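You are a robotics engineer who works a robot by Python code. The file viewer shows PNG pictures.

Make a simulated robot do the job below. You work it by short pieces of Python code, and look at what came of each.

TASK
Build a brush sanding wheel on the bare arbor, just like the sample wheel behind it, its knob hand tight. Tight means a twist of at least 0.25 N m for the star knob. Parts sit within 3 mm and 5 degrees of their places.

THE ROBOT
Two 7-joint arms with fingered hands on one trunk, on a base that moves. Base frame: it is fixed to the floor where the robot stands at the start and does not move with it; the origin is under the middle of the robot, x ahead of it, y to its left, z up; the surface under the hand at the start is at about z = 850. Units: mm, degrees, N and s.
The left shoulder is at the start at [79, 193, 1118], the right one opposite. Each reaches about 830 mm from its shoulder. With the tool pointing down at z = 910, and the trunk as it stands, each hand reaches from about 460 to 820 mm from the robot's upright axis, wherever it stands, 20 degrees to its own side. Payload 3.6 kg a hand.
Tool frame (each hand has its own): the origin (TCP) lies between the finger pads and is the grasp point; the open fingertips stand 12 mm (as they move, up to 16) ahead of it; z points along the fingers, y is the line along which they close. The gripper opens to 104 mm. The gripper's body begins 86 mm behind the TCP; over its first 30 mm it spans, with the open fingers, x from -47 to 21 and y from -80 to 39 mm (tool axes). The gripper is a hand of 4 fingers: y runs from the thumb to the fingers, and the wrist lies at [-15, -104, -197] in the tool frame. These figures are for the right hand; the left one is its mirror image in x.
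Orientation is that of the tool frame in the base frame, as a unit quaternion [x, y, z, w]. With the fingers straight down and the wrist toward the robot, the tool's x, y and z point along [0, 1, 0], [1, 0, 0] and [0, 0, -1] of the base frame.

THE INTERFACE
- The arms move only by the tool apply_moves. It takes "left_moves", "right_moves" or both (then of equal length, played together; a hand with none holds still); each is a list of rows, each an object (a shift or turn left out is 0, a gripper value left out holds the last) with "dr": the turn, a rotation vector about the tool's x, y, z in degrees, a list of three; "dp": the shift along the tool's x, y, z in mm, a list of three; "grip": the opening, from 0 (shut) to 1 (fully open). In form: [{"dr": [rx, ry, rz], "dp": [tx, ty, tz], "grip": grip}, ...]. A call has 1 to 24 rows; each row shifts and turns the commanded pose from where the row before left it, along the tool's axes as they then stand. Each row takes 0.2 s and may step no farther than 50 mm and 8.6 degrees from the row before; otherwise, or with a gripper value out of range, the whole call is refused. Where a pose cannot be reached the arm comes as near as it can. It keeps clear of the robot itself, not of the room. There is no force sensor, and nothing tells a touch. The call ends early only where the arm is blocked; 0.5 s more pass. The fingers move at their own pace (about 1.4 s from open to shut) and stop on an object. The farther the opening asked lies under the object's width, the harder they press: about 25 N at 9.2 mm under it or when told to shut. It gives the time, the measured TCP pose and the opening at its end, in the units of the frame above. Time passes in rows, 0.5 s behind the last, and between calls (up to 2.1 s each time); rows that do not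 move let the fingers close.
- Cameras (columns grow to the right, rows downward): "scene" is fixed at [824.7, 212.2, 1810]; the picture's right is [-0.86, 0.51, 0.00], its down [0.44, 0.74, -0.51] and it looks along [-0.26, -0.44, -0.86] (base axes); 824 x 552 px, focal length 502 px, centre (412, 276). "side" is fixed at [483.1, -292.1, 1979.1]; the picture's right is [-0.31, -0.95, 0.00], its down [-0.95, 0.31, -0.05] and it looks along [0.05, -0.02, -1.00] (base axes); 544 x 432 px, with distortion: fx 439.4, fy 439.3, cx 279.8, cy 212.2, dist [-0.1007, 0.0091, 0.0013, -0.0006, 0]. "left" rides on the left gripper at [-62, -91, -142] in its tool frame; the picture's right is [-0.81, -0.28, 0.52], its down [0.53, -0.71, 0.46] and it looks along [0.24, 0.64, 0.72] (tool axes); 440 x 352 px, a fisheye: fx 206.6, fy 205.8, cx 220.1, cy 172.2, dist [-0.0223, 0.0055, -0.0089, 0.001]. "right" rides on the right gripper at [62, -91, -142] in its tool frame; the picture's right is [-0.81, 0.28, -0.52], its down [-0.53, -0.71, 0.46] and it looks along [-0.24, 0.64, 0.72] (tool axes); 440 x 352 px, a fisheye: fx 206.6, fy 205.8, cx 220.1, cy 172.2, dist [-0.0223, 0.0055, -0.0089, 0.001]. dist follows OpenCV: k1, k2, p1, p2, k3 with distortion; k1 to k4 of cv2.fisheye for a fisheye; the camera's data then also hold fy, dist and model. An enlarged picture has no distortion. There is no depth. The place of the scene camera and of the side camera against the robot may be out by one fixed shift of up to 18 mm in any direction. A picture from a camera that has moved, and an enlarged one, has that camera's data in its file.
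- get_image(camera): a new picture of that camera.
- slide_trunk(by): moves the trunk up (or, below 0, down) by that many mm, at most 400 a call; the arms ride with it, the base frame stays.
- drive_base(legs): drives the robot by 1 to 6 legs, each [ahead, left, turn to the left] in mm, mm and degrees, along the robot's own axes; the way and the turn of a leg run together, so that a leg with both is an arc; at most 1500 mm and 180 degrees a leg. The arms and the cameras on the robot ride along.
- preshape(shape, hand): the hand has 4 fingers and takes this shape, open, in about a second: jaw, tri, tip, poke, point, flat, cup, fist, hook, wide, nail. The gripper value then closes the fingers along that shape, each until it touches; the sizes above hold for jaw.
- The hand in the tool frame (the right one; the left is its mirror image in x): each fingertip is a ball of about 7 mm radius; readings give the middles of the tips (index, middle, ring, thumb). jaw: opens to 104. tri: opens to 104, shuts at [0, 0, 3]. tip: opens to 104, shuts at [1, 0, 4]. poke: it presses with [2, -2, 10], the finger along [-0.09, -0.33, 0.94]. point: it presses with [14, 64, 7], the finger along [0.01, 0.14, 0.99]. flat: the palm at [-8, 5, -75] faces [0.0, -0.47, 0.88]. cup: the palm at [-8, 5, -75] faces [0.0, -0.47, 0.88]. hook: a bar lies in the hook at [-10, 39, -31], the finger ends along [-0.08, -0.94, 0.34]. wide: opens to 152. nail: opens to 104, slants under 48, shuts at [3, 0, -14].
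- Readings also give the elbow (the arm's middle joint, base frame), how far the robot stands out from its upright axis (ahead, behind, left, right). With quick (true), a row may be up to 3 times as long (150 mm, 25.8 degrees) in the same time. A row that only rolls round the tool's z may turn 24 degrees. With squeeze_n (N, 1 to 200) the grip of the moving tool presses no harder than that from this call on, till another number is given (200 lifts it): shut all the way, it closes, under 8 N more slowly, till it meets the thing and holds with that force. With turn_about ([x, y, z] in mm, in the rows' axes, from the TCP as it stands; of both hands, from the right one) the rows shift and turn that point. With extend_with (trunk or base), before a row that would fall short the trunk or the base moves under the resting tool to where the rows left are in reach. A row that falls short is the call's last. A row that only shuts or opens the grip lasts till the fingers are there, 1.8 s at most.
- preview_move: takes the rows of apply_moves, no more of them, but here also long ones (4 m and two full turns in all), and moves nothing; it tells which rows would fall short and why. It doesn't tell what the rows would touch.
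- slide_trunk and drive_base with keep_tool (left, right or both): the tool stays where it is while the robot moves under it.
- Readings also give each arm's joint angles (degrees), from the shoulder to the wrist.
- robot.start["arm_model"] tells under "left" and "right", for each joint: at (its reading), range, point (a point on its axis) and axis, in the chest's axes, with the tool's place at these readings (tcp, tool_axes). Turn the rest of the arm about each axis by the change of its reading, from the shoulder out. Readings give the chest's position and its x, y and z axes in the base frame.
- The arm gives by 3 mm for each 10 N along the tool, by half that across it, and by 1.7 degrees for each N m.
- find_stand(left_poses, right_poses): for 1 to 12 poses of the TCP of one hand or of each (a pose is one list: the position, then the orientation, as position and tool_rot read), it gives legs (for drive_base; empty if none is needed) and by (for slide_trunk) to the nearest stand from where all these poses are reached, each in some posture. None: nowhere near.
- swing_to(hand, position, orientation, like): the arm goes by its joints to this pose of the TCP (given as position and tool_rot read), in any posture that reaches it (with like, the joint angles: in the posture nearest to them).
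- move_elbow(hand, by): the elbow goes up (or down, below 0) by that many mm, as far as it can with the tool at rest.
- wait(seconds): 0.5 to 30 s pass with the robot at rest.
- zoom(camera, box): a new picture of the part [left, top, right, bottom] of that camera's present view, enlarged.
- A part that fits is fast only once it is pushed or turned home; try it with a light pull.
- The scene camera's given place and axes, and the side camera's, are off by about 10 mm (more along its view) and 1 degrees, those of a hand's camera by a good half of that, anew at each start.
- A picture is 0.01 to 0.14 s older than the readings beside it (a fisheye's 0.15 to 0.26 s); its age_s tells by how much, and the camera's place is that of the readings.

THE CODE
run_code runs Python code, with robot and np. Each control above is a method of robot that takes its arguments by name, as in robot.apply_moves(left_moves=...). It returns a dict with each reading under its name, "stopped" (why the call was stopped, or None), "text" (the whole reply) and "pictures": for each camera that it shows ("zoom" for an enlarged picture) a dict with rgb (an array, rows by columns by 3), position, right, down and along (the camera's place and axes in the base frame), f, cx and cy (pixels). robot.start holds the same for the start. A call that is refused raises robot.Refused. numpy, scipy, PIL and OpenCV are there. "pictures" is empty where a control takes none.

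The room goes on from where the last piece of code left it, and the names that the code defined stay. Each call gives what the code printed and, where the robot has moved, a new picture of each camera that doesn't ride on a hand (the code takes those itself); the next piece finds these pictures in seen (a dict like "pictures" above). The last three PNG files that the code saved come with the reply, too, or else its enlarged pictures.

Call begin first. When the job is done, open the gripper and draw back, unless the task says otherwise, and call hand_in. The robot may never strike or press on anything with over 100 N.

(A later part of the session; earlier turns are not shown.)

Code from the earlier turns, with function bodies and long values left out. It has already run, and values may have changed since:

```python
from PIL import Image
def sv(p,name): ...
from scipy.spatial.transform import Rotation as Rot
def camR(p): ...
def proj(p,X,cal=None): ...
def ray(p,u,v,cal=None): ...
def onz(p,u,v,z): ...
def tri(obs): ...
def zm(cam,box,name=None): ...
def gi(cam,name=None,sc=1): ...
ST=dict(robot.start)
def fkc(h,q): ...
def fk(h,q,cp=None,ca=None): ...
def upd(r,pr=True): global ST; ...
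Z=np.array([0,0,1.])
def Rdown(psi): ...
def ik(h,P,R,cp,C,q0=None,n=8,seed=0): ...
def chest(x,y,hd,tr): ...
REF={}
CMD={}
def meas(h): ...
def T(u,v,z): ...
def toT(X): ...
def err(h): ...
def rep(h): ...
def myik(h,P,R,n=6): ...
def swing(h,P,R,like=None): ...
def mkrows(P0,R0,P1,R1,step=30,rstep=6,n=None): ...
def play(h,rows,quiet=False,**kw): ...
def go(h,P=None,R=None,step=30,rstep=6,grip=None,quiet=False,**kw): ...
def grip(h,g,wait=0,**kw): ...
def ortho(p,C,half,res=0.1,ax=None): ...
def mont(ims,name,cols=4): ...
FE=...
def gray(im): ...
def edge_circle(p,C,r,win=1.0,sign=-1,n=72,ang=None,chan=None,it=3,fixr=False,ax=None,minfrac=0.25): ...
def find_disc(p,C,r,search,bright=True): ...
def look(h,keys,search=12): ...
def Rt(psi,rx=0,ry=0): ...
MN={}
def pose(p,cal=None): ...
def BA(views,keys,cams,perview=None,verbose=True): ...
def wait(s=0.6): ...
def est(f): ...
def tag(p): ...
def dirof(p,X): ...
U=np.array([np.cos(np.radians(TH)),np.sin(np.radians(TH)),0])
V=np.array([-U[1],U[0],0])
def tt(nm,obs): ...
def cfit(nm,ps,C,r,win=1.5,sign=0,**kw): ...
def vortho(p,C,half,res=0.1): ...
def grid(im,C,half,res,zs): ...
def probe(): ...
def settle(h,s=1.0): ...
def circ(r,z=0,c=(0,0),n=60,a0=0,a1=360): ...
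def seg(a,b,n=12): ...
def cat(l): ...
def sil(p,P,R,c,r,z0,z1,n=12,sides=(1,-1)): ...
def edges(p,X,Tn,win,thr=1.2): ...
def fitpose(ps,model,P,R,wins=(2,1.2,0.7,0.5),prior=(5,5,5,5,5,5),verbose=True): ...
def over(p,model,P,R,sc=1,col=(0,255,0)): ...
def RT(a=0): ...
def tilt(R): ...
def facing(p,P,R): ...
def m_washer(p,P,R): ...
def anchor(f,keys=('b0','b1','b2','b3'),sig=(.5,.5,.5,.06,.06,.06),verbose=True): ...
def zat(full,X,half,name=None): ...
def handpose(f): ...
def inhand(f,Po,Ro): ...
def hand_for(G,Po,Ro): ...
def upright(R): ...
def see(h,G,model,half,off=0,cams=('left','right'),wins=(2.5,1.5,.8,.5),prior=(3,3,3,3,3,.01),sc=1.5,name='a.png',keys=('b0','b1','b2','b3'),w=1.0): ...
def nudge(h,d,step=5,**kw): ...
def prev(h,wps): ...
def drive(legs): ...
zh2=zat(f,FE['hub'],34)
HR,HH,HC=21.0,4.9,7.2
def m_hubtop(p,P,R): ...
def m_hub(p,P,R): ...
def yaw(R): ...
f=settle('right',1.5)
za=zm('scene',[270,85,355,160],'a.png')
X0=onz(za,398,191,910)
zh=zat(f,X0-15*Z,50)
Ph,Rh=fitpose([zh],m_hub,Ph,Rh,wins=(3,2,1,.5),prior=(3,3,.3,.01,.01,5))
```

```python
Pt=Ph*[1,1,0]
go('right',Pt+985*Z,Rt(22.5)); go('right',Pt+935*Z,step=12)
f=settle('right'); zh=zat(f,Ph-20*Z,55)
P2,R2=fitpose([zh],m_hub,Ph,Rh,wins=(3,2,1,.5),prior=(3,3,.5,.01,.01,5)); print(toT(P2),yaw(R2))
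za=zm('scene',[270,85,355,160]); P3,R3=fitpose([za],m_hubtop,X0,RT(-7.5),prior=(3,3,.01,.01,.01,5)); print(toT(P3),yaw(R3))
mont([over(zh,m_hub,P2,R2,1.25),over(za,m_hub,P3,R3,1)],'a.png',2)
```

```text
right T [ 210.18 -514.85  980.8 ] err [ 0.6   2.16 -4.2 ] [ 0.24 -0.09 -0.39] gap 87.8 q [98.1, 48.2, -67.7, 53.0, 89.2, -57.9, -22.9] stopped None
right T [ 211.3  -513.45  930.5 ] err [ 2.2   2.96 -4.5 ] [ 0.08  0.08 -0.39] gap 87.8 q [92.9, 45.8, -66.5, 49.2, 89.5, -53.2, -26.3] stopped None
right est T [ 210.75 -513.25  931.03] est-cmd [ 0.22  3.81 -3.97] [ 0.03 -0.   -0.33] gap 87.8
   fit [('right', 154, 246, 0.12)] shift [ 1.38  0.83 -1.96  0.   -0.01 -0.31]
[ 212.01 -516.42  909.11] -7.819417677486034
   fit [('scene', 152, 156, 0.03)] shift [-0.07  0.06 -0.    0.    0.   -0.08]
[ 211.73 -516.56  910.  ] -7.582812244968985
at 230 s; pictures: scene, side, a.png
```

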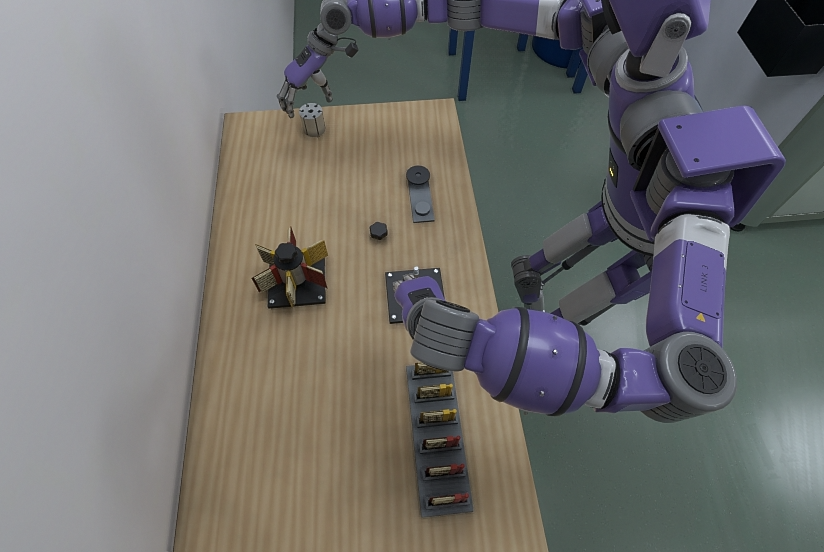

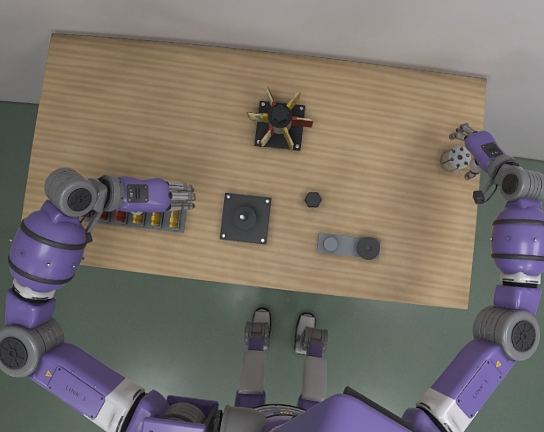

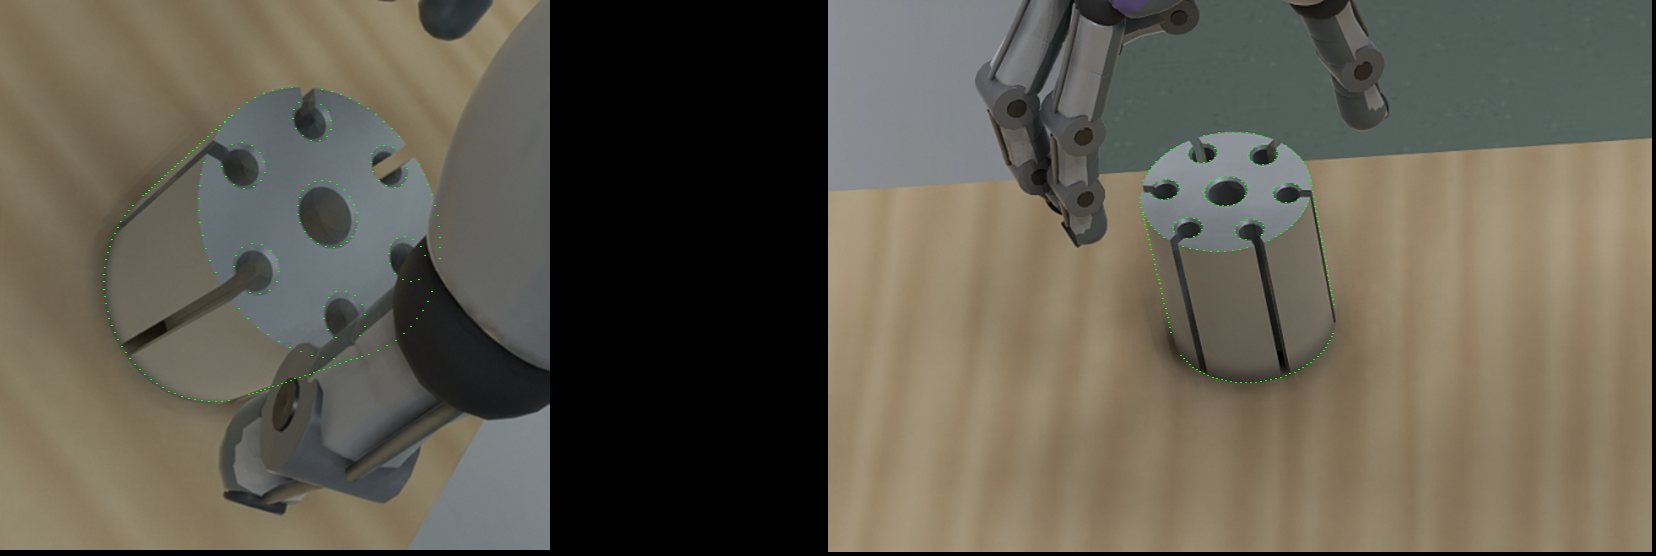

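```python
nudge('right',[1.6,-2.4,0]); nudge('right',[0,0,-37],step=8)
f=settle('right'); zh=zat(f,P2-20*Z,60)
P2,R2=fitpose([zh],m_hub,P2,R2,wins=(3,2,1,.5),prior=(3,3,1,.01,.01,5)); G=inhand(f,P2,R2); print(toT(P2),G[0])
if np.hypot(*G[0][:2])<3:
    grip('right',0.0,3,squeeze_n=25)
    nudge('right',[0,0,20],step=4)
    f=settle('right'); Pn,Rn=handpose(f); zh2=zat(f,Pn+Rn@G[0]-20*Z,60)
    P2,R2=fitpose([zh2],m_hub,Pn+Rn@G[0],Rn@G[1],wins=(4,3,2,1,.5),prior=(3,3,3,3,3,5)); G=inhand(f,P2,R2); print(toT(P2),tilt(R2),yaw(R2),G[0],ST['right_fingertips'])
    mont([zh['rgb'],over(zh2,m_hub,P2,R2,1.5)],'a.png',2)
```

```text
right est T [ 213.4  -515.5   894.89] est-cmd [ 1.27  3.95 -3.11] [ 0.07  0.03 -0.33] gap 87.8
   fit [('right', 90, 246, 0.18)] shift [ 1.57 -0.08 -1.13 -0.   -0.   -0.8 ]
[ 213.55 -516.72  907.98] [ -1.16  -0.32 -13.09]
right gap 42.0 tips [[9.4, 28.2, 4.2], [-9.1, 28.5, 3.8], [-25.3, -5.8, -62.8], [-0.1, -33.0, 3.3]]
right est T [ 213.61 -516.6   914.68] est-cmd [ 1.48  2.86 -3.32] [ 0.05 -0.01 -0.34] gap 40.3
   fit [('right', 125, 246, 0.08)] shift [-1.84 -0.09  1.76 -0.09  0.92 -0.45]
[ 211.92 -517.63  929.53] [ 0.88 -0.05] -9.084701088257464 [ -0.3   -1.95 -14.85] [[8.8, 27.7, 4.1], [-10.2, 28.1, 4.3], [-25.4, -4.3, -66.4], [2.2, -33.7, 3.5]]
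at 238 s; pictures: scene, side, a.png
```

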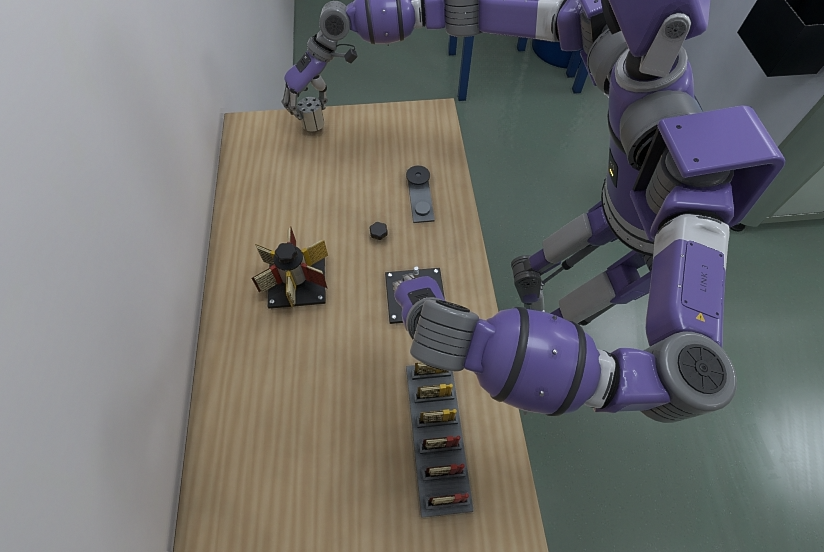

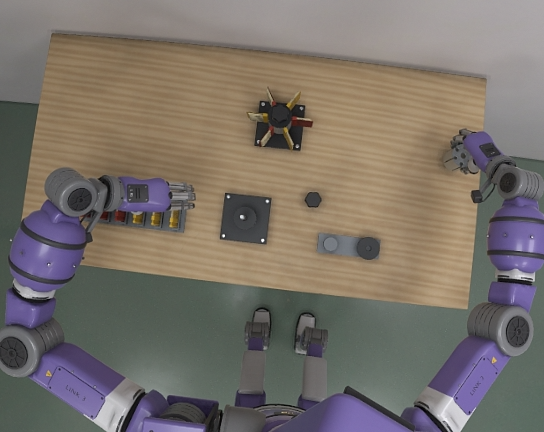

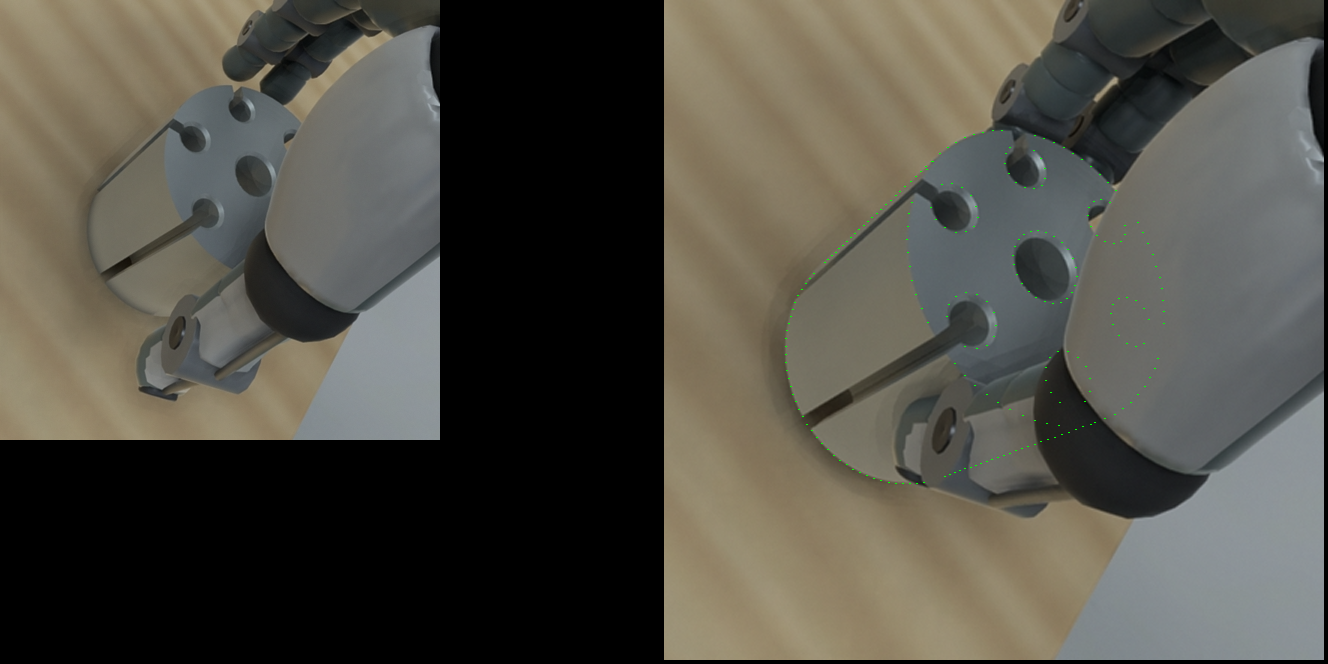

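```python
go('left',T(-20,200,1010),Rt(-75))
go('right',CMD['right'][0]*[1,1,0]+1040*Z,step=20)
P,R=hand_for(G,T(0,0,1052),RT(0)); go('right',P,R,step=25)
Ph,Rh,G,zs=see('right',G,m_hub,60,-30,wins=(3,2,1,.5),prior=(3,3,3,3,3,3)); print(yaw(Rh),G[0])
```

```text
left T [ -18.62  203.25 1009.1 ] err [ 2.61  2.37 -0.9 ] [-0.11  0.01 -0.06] gap 103.8 q [98.3, 79.6, -75.2, 93.4, 121.1, -73.8, -66.8] stopped None
right T [ 213.61 -516.57 1036.5 ] err [ 2.55  2.01 -3.5 ] [ 0.08  0.08 -0.39] gap 39.9 q [103.5, 47.2, -65.4, 51.4, 87.3, -64.8, -22.3] stopped None
right T [   5.63    5.49 1035.  ] err [ 5.29  2.17 -2.18] [-0.13  0.08 -0.06] gap 40.0 q [105.3, 6.7, -80.6, 102.2, 50.4, -82.5, 62.7] stopped None
   anchor left ['b0', 'b1', 'b2', 'b3'] [-0.37  0.05  0.29 -0.02  0.03 -0.02] maxres 0.05
   anchor right ['b0', 'b1', 'b2', 'b3'] [-0.36 -0.28 -0.12 -0.02  0.03  0.03] maxres 0.27
   fit [('left', 207, 246, 0.1), ('right', 145, 246, 0.08)] shift [ 0.98 -0.92 -0.53  2.01  1.28  1.92]
   obj [   3.73    1.71 1049.38] tilt [ 1.31 -2.01] hand [   4.48    3.94 1035.08] hand-cmd [ 2.75  2.63 -2.09] gap 40.0
1.9689069147640883 [ -1.6   -1.59 -14.31]
at 247 s; pictures: scene, side, a.png
```

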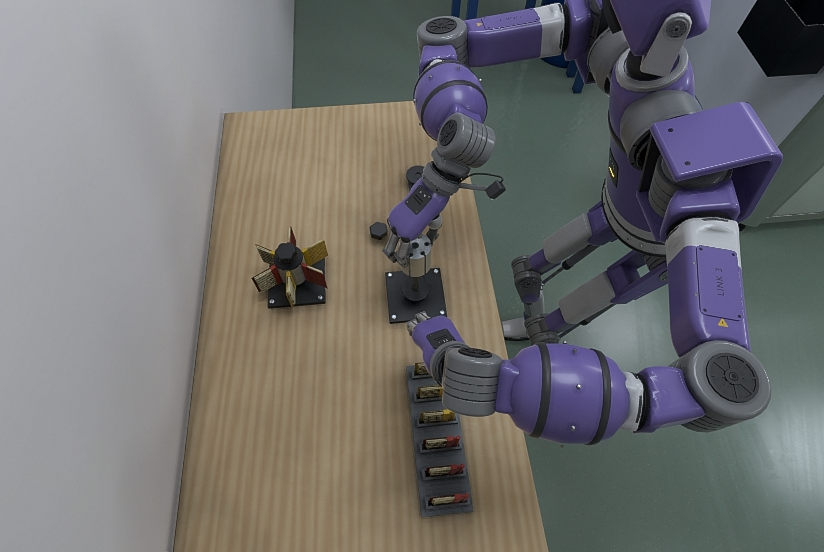

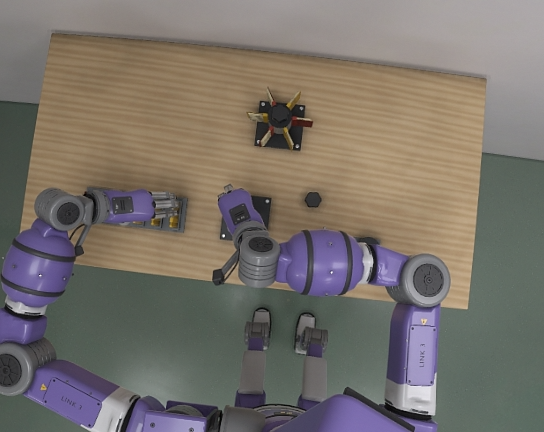

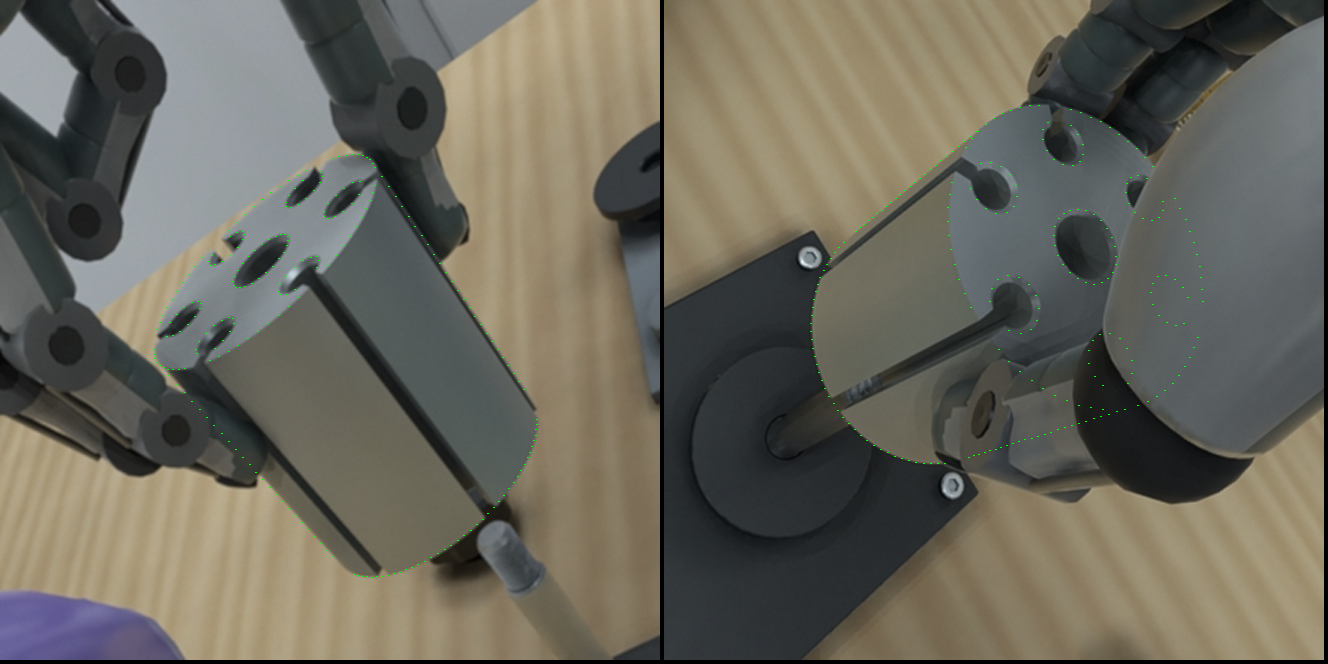

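```python
def correct(h,P,R,Pt,Rt_,step=5,gain=1.0):
    D=Rot.from_rotvec(gain*Rot.from_matrix(Rt_@R.T).as_rotvec()).as_matrix(); Pc,Rc=CMD[h]
    go(h,Pt+D@(Pc-P),D@Rc,step=step,rstep=3,quiet=True)
def seehub(name='a.png'):
    global Ph,Rh,G
    Ph,Rh,G,zs=see('right',G,m_hub,60,-30,wins=(2,1,.5),prior=(3,3,3,3,3,3),name=name); print('   yaw',yaw(Rh).round(2),'G',G[0],'bottom',toT(Ph-60*Rh[:,2]))
correct('right',Ph,Rh,T(0,0,1036),RT(0)); seehub()
correct('right',Ph,Rh,T(0,0,1029),RT(0)); seehub()
```

```text
anchor left ['b0', 'b1', 'b2', 'b3'] [-0.4   0.05  0.29 -0.02  0.03 -0.01] maxres 0.07
   anchor right ['b1', 'b2', 'b3'] [-0.28 -0.26 -0.03 -0.02  0.01  0.04] maxres 0.25
   fit [('left', 206, 246, 0.1), ('right', 146, 246, 0.07)] shift [-0.04  0.04  0.04  0.05  0.05  0.14]
   obj [  -0.4     0.63 1036.24] tilt [ 0.14 -0.3 ] hand [   0.76    2.34 1021.86] hand-cmd [ 2.51  3.11 -1.92] gap 40.0
   yaw -0.14 G [ -1.54  -1.61 -14.35] bottom [ -0.55   0.94 976.24]
   anchor left ['b0', 'b1', 'b2', 'b3'] [-0.39  0.05  0.29 -0.02  0.03 -0.01] maxres 0.06
   anchor right ['b1', 'b2', 'b3'] [-0.82 -0.52 -0.37 -0.03  0.05  0.02] maxres 0.32
   fit [('left', 218, 246, 0.08), ('right', 151, 246, 0.07)] shift [ 0.08  0.   -0.04 -0.03  0.07 -0.08]
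   obj [  -0.09    0.34 1029.65] tilt [0.21 0.22] hand [   0.99    1.93 1015.29] hand-cmd [ 2.3   3.4  -1.25] gap 40.0
   yaw -0.18 G [ -1.58  -1.54 -14.31] bottom [ -0.31   0.11 969.65]
at 250 s; pictures: scene, side, a.png
```

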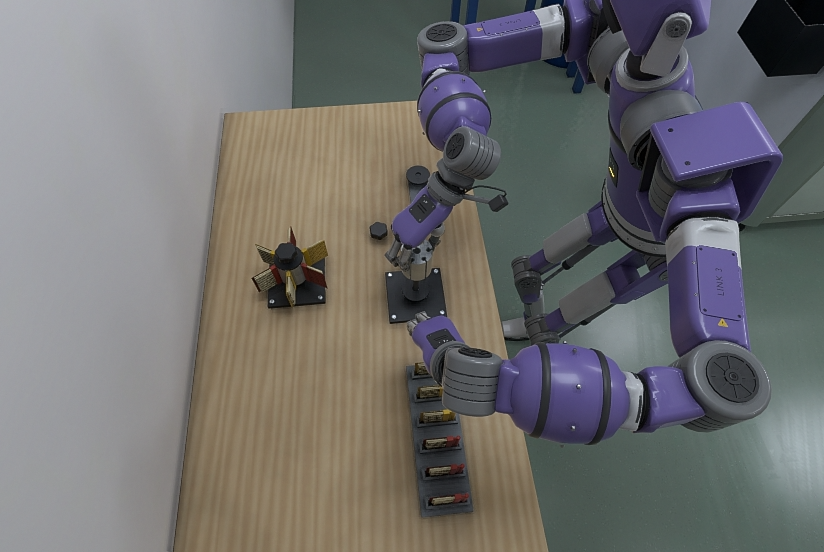

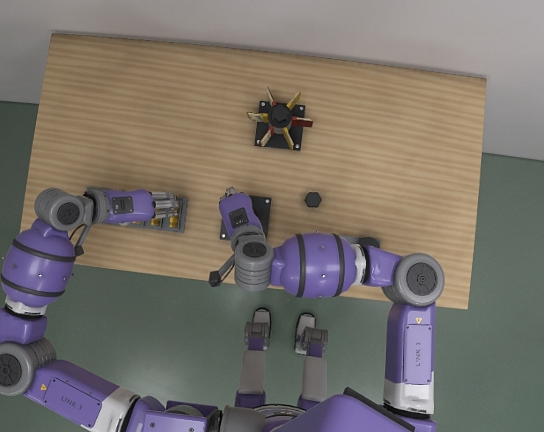

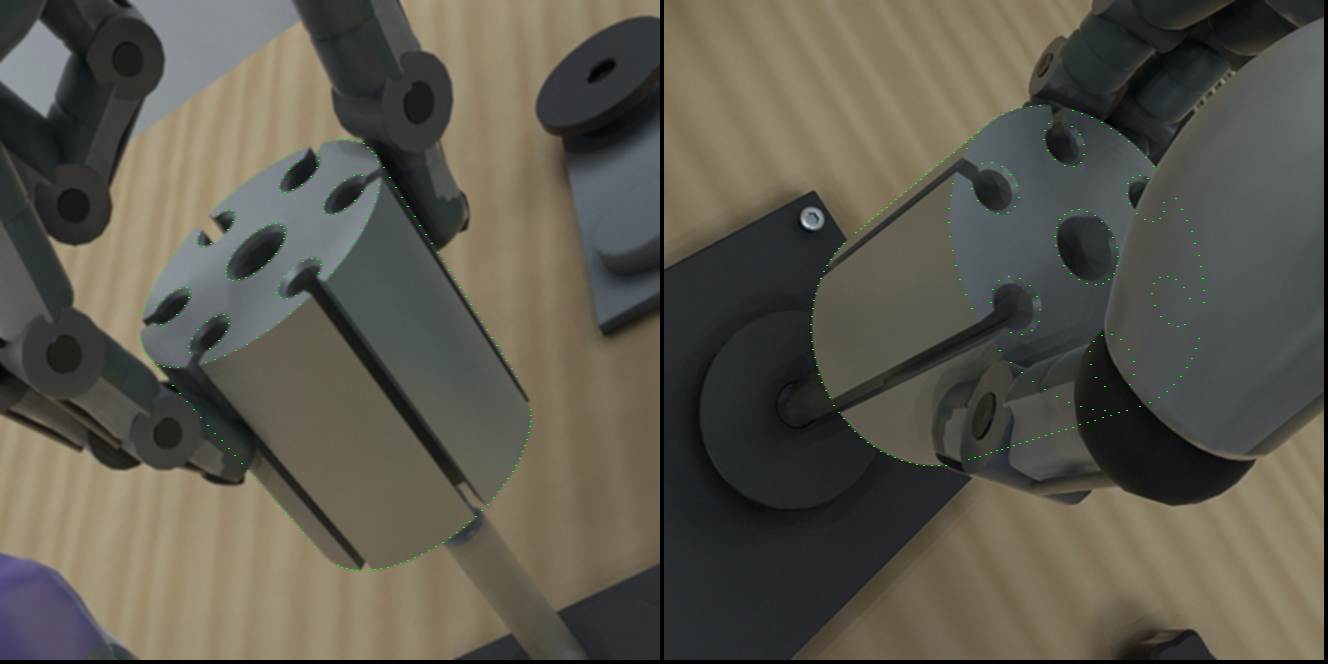

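```python
for zt in (1020,1012,1003,988,970,955,947):
    g0=G[0].copy(); correct('right',Ph,Rh,T(0,0,zt),RT(0),step=3,gain=0.5); seehub()
    if abs(Ph[2]-zt)>1.8 or np.hypot(*toT(Ph)[:2])>1.5: print('check!'); break
```

```text
anchor left ['b0', 'b1', 'b2', 'b3'] [-0.41  0.05  0.33 -0.02  0.03 -0.01] maxres 0.08
   anchor right ['b1', 'b2', 'b3'] [-0.51 -0.09 -0.45 -0.    0.03  0.03] maxres 0.22
   fit [('left', 216, 246, 0.08), ('right', 153, 246, 0.07)] shift [-0.39 -0.03  0.53  0.05 -0.13  0.04]
   obj [  -1.36   -0.05 1020.4 ] tilt [-0.37  0.19] hand [   0.2     1.58 1005.53] hand-cmd [ 1.4   3.36 -1.36] gap 40.0
   yaw 0.37 G [ -1.45  -1.89 -14.85] bottom [ -0.98  -0.26 960.4 ]
   anchor left ['b0', 'b1', 'b2', 'b3'] [-0.36  0.03  0.29 -0.02  0.02 -0.02] maxres 0.05
   anchor right ['b1', 'b2', 'b3'] [ 0.01 -0.27  0.15 -0.02 -0.02  0.01] maxres 0.23
   fit [('left', 217, 246, 0.07), ('right', 162, 246, 0.05)] shift [ 0.3   0.05 -0.34  0.01  0.11 -0.03]
   obj [   0.1     1.1  1011.56] tilt [0.19 0.18] hand [  1.27   2.67 997.02] hand-cmd [ 1.15  4.38 -1.47] gap 40.0
   yaw -0.15 G [ -1.53  -1.61 -14.5 ] bottom [ -0.1    0.91 951.56]
   anchor left ['b0', 'b1', 'b2', 'b3'] [-0.39  0.05  0.27 -0.01  0.02 -0.01] maxres 0.08
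   anchor right ['b1', 'b2', 'b3'] [-0.2  -0.55  0.07 -0.03 -0.    0.01] maxres 0.25
   fit [('left', 218, 246, 0.08), ('right', 147, 246, 0.08)] shift [-0.06 -0.17 -0.04  0.56  0.26 -0.14]
   obj [   0.29   -0.89 1001.98] tilt [ 0.03 -0.85] hand [  1.62   0.96 987.5 ] hand-cmd [ 1.57  3.75 -2.42] gap 40.0
   yaw -0.29 G [ -1.65  -1.74 -14.46] bottom [  0.26  -0.01 941.98]
   anchor left ['b1', 'b2', 'b3'] [-0.39 -0.03  0.21 -0.01  0.03 -0.02] maxres 0.06
   anchor right ['b1', 'b2', 'b3'] [ 0.01  0.13 -0.02  0.01 -0.02  0.03] maxres 0.23
   fit [('left', 213, 246, 0.07), ('right', 154, 246, 0.06)] shift [ 0.01  0.39 -0.23 -0.45  0.11  0.19]
   obj [  0.37  -0.14 988.23] tilt [0.18 0.06] hand [  1.67   1.22 973.97] hand-cmd [ 1.9   3.21 -1.99] gap 39.3
   yaw 0.43 G [ -1.3   -1.54 -14.24] bottom [  0.18  -0.2  928.23]
   anchor left ['b1', 'b2', 'b3'] [-0.41 -0.03  0.25 -0.01  0.03 -0.02] maxres 0.09
   anchor right ['b1', 'b2', 'b3'] [ 0.09 -0.57  0.16 -0.03 -0.03  0.01] maxres 0.22
   fit [('left', 215, 246, 0.08), ('right', 156, 246, 0.06)] shift [ 0.01  0.01 -0.08  0.06 -0.01  0.19]
   obj [ -0.18  -0.21 969.34] tilt [ 0.19 -0.02] hand [  1.11   1.12 955.17] hand-cmd [ 1.7   2.96 -2.56] gap 39.1
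   yaw 0.13 G [ -1.29  -1.53 -14.16] bottom [ -0.38  -0.2  909.34]
   anchor left ['b1', 'b2', 'b3'] [-0.43 -0.01  0.27 -0.01  0.03 -0.02] maxres 0.11
   anchor right ['b1', 'b2', 'b3'] [-0.33 -0.3  -0.76 -0.01  0.02  0.02] maxres 0.24
   fit [('left', 215, 246, 0.07), ('right', 158, 246, 0.05)] shift [-0.21  0.18  0.1  -0.02 -0.05 -0.04]
   obj [ -0.31   0.25 955.39] tilt [0.07 0.01] hand [  1.21   1.4  941.11] hand-cmd [ 1.61  3.03 -2.27] gap 39.0
   yaw 0.08 G [ -1.03  -1.62 -14.28] bottom [ -0.39   0.24 895.39]
   anchor left ['b1', 'b2', 'b3'] [-0.39 -0.04  0.25 -0.01  0.03 -0.02] maxres 0.06
   anchor right ['b1', 'b2', 'b3'] [-0.46 -0.47 -0.32 -0.02  0.01  0.03] maxres 0.27
   fit [('left', 204, 246, 0.09), ('right', 160, 246, 0.08)] shift [-0.24 -0.01  0.03 -0.02 -0.04 -0.08]
   obj [ -0.29   0.41 946.67] tilt [0.11 0.1 ] hand [  1.46   1.55 932.36] hand-cmd [ 1.53  3.42 -2.63] gap 39.0
   yaw -0.05 G [ -0.92  -1.84 -14.32] bottom [ -0.4    0.3  886.67]
at 266 s; pictures: scene, side, a.png
```

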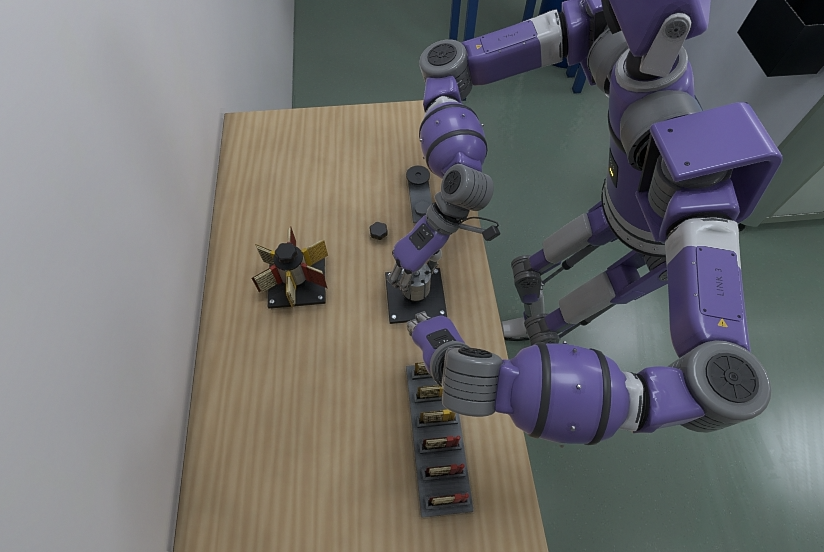

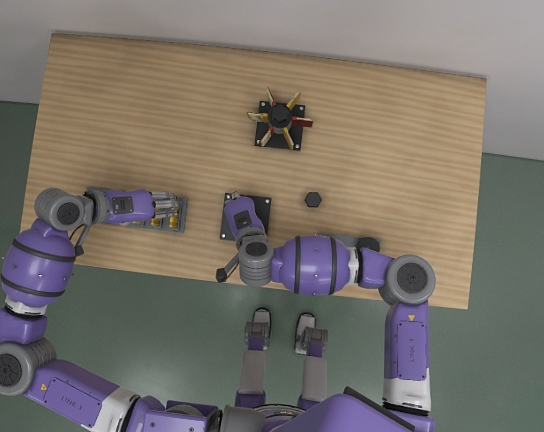

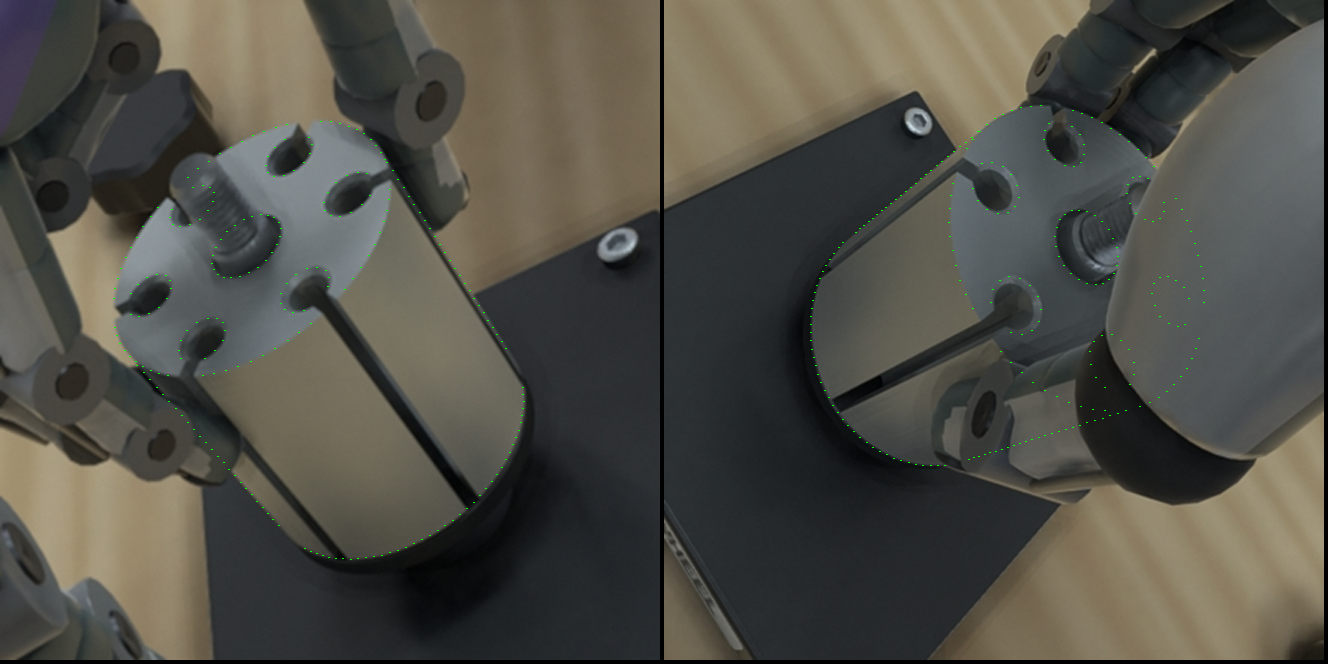

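```python
nudge('right',[0,0,-2.2],step=1); seehub()
grip('right',0.8,3); go('right',CMD['right'][0]+90*Z,step=12)
wait(1); fs=[anchor(tag(gi(c))) for c in('left','right')]; zs=[zat(f,T(0,0,925),55) for f in fs]
Ph,Rh=fitpose(zs,m_hub,Ph,Rh,wins=(2,1,.5),prior=(3,3,5,3,3,5)); print(toT(Ph),tilt(Rh),yaw(Rh))
z=zat(fs[1],T(-60,0,855),60); im=ortho(z,T(-60,0,855),(55,9),0.12,ax=(-V,Z)); Image.fromarray(im).save('b.png')
mont([over(z,m_hub,Ph,Rh,1.3) for z in zs],'a.png',2)
```

```text
anchor left ['b1', 'b2', 'b3'] [-0.4  -0.02  0.3  -0.01  0.03 -0.02] maxres 0.08
   anchor right ['b1', 'b2', 'b3'] [-0.17 -0.64 -0.61 -0.03  0.01  0.03] maxres 0.26
   fit [('left', 218, 246, 0.04), ('right', 157, 246, 0.04)] shift [ 0.09 -0.04  0.17  0.    0.15 -0.08]
   obj [ -0.24   0.36 945.59] tilt [0.11 0.04] hand [  1.46   1.55 931.11] hand-cmd [ 1.53  3.42 -1.68] gap 39.0
   yaw -0.08 G [ -1.01  -1.78 -14.49] bottom [ -0.35   0.32 885.59]
right gap 84.4 tips [[8.9, 48.1, 4.0], [-9.1, 48.7, 4.4], [-25.8, -6.8, -54.8], [-0.2, -48.8, 2.1]]
right T [   1.49    1.82 1019.8 ] err [ 2.96  2.7  -2.99] [ 0.31  0.02 -0.25] gap 84.4 q [104.7, 5.6, -83.1, 103.0, 47.2, -85.0, 65.8] stopped None
   anchor left ['b1', 'b2', 'b3'] [-0.37 -0.02  0.22 -0.01  0.03 -0.02] maxres 0.06
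   anchor right ['b1', 'b2', 'b3'] [-0.42 -0.1  -0.13 -0.01  0.02  0.04] maxres 0.26
   fit [('left', 224, 246, 0.07), ('right', 221, 246, 0.05)] shift [ 0.09 -0.21 -0.02  0.03  0.03  0.11]
[ -0.15   0.15 945.56] [0.13 0.01] 0.029340196216366955
at 273 s; pictures: scene, side, b.png, a.png
```

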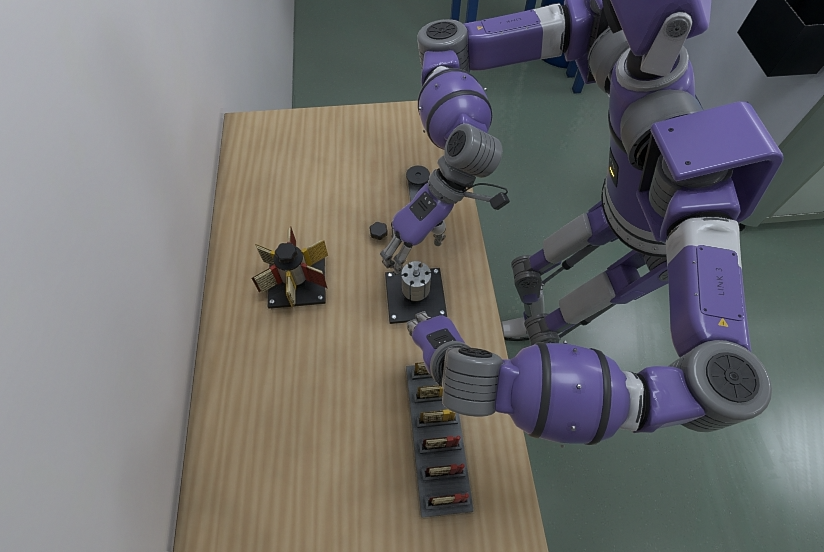

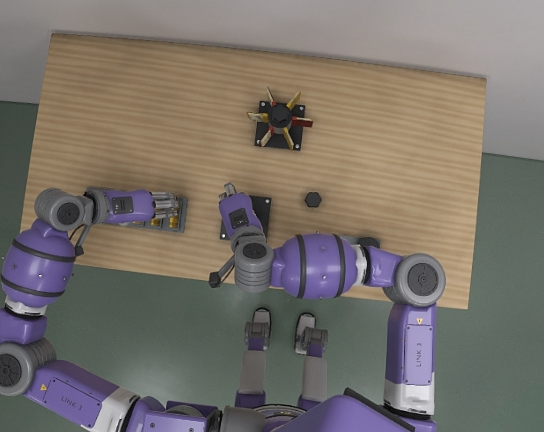

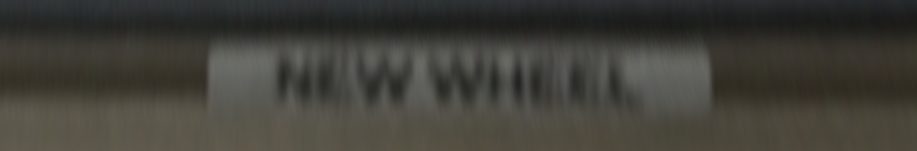

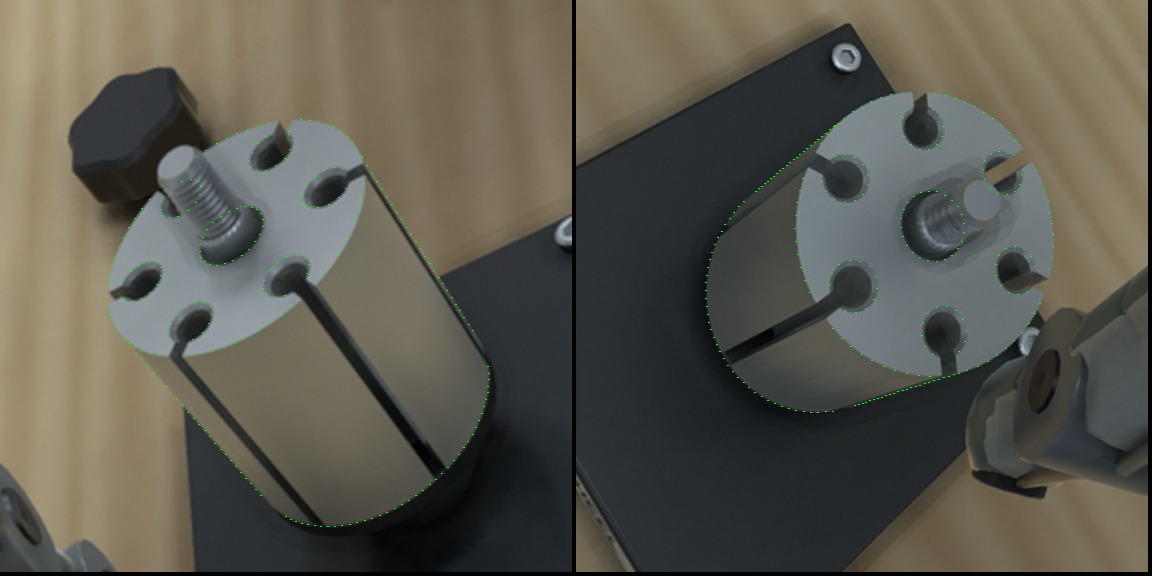

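```python
HUB=(Ph.copy(),Rh.copy())
cp0=np.array(ST['chest position']); C0=np.array(ST['chest axes']).T
for du,dvv in[(0,200),(0,240),(-20,220),(0,280)]:
    cp=cp0+du*U+dvv*V; out=[]
    for P,R in[(T(0,405,905),Rt(-90)),(T(0,405,1020),Rt(-90)),(T(60,0,1010),Rt(-90)),(T(60,0,935),Rt(-90)),(T(30,52,935),Rt(-30))]:
        s=ik('left',P,R,cp,C0,q0=ST['left_joint angles'],n=1); out.append(None if s is None else (int(s[0]),int(s[1][3])))
    s=ik('right',T(20,-150,990),Rt(80),cp,C0,q0=[90,60,-60,100,100,-70,-30],n=1)
    print(du,dvv,out,None if s is None else (int(s[0]),int(s[1][3])))
go('right',T(0,-330,1060),Rt(70)); go('left',T(-20,100,1060),Rt(-80))
```

```text
0 200 [(33, 76), (25, 81), (42, 81), (42, 78), (30, 113)] (42, 100)
0 240 [(37, 83), (28, 87), (36, 76), (36, 74), (34, 109)] (40, 97)
-20 220 [(33, 74), (25, 79), (37, 72), (36, 69), (36, 107)] (40, 93)
0 280 [(41, 88), (32, 93), (30, 71), (29, 68), (39, 104)] (37, 92)
right T [   1.15 -327.22 1055.3 ] err [ 2.21  2.04 -4.7 ] [ 0.27 -0.24 -0.33] gap 84.4 q [101.4, 65.5, -69.1, 111.7, 104.7, -67.0, -25.7] stopped None
left T [ -18.76  103.02 1061.1 ] err [2.39 2.23 1.1 ] [ 0.23 -0.03  0.11] gap 103.8 q [105.2, 72.4, -73.4, 104.7, 117.6, -74.6, -49.8] stopped None
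at 277 s; pictures: scene, side
```

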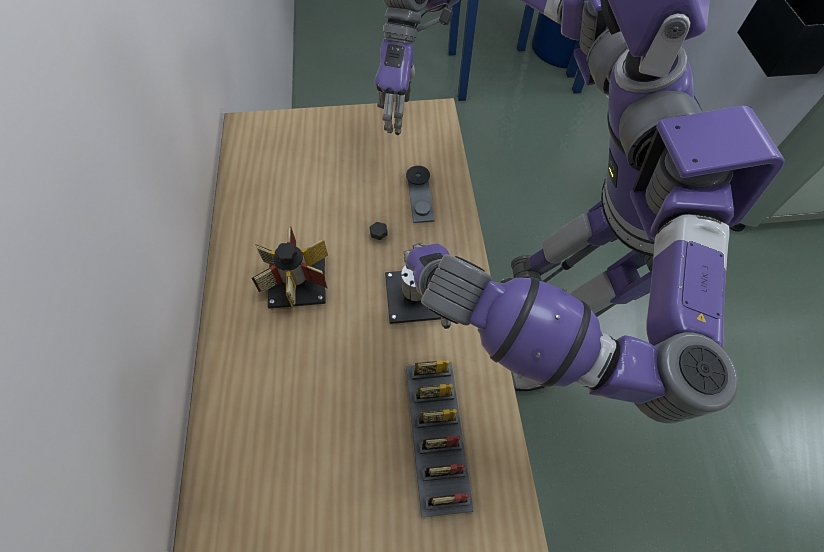

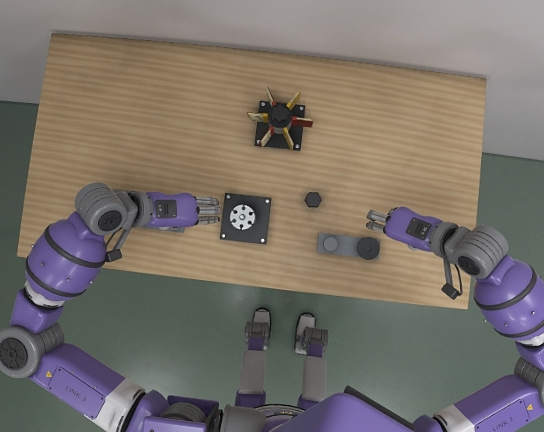

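```python
drive([[0,220,0]])
def resync(h):
    wait(0.8); f=tag(gi(h)); Rc=camR(f)@MN[h][1].T; Pm,Rm=f['meas']; Rr=Rot.from_matrix([Rc,Rm]).mean().as_matrix()
    CMD[h]=(0.5*(Pm+f['position']-Rr@(MN[h][0]+[0,0,.7])),CMD[h][1])
resync('left'); resync('right')
go('right',T(20,-170,1000),Rt(80))
upd(robot.preshape(shape='tri',hand='left'),False)
go('left',T(20,150,1000),Rt(-90),grip=0.27)
f1=settle('left'); anchor(f1); sA=[zat(f1,T(-15,175,895),48),zat(f1,T(-30,175,912),22),zat(f1,T(-30,221,912),22),zat(f1,T(-30,267,912),22)]
fr=anchor(tag(gi('right'))); sB=zat(fr,T(-10,175,890),50)
mont([z['rgb'] for z in sA],'a.png',2)
Image.fromarray(ortho(sB,T(-10,175,885),(40,40),0.1,ax=(U,Z))).save('b.png')
Image.fromarray(np.hstack([ortho(z,T(-20,v,915),(12,35),0.07) for z,v in zip(sA[1:],(175,221,267))])).save('c.png')
```

```text
None [179.3  35.9 -24.2] [-456.25   69.21    0.  ]
left T [ -19.85  323.65 1060.5 ] err [5.69 0.33 0.5 ] [-0.11  0.01  0.11] gap 103.8 q [105.2, 72.4, -73.4, 104.7, 117.8, -74.5, -50.0] stopped None
right T [  -0.61 -106.35 1056.2 ] err [ 5.01  0.64 -3.8 ] [ 0.17 -0.19 -0.07] gap 84.4 q [101.2, 65.2, -69.2, 111.4, 104.7, -67.1, -26.1] stopped None
right T [  21.01 -169.61  997.9 ] err [ 1.08 -0.06 -2.1 ] [ 0.73 -0.35 -0.1 ] gap 84.4 q [93.3, 65.3, -68.5, 96.1, 112.3, -70.8, -54.7] stopped None
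left T [ 20.28 150.25 998.5 ] err [ 0.36  0.11 -1.5 ] [ 0.11 -0.02 -0.01] gap 28.4 q [101.5, 44.9, -78.2, 98.8, 106.0, -65.6, -41.8] stopped None
left est T [ 19.44 150.19 999.22] est-cmd [-0.56  0.19 -0.78] [0.02 0.05 0.06] gap 28.4
   anchor left ['b1', 'b2', 'b3'] [ 0.31  0.05 -0.14 -0.02 -0.04 -0.03] maxres 0.27
   anchor right ['b0', 'b1'] [-0.    0.34 -0.03  0.02  0.    0.01] maxres 0.05
at 287 s; pictures: scene, side, a.png, b.png, c.png
```

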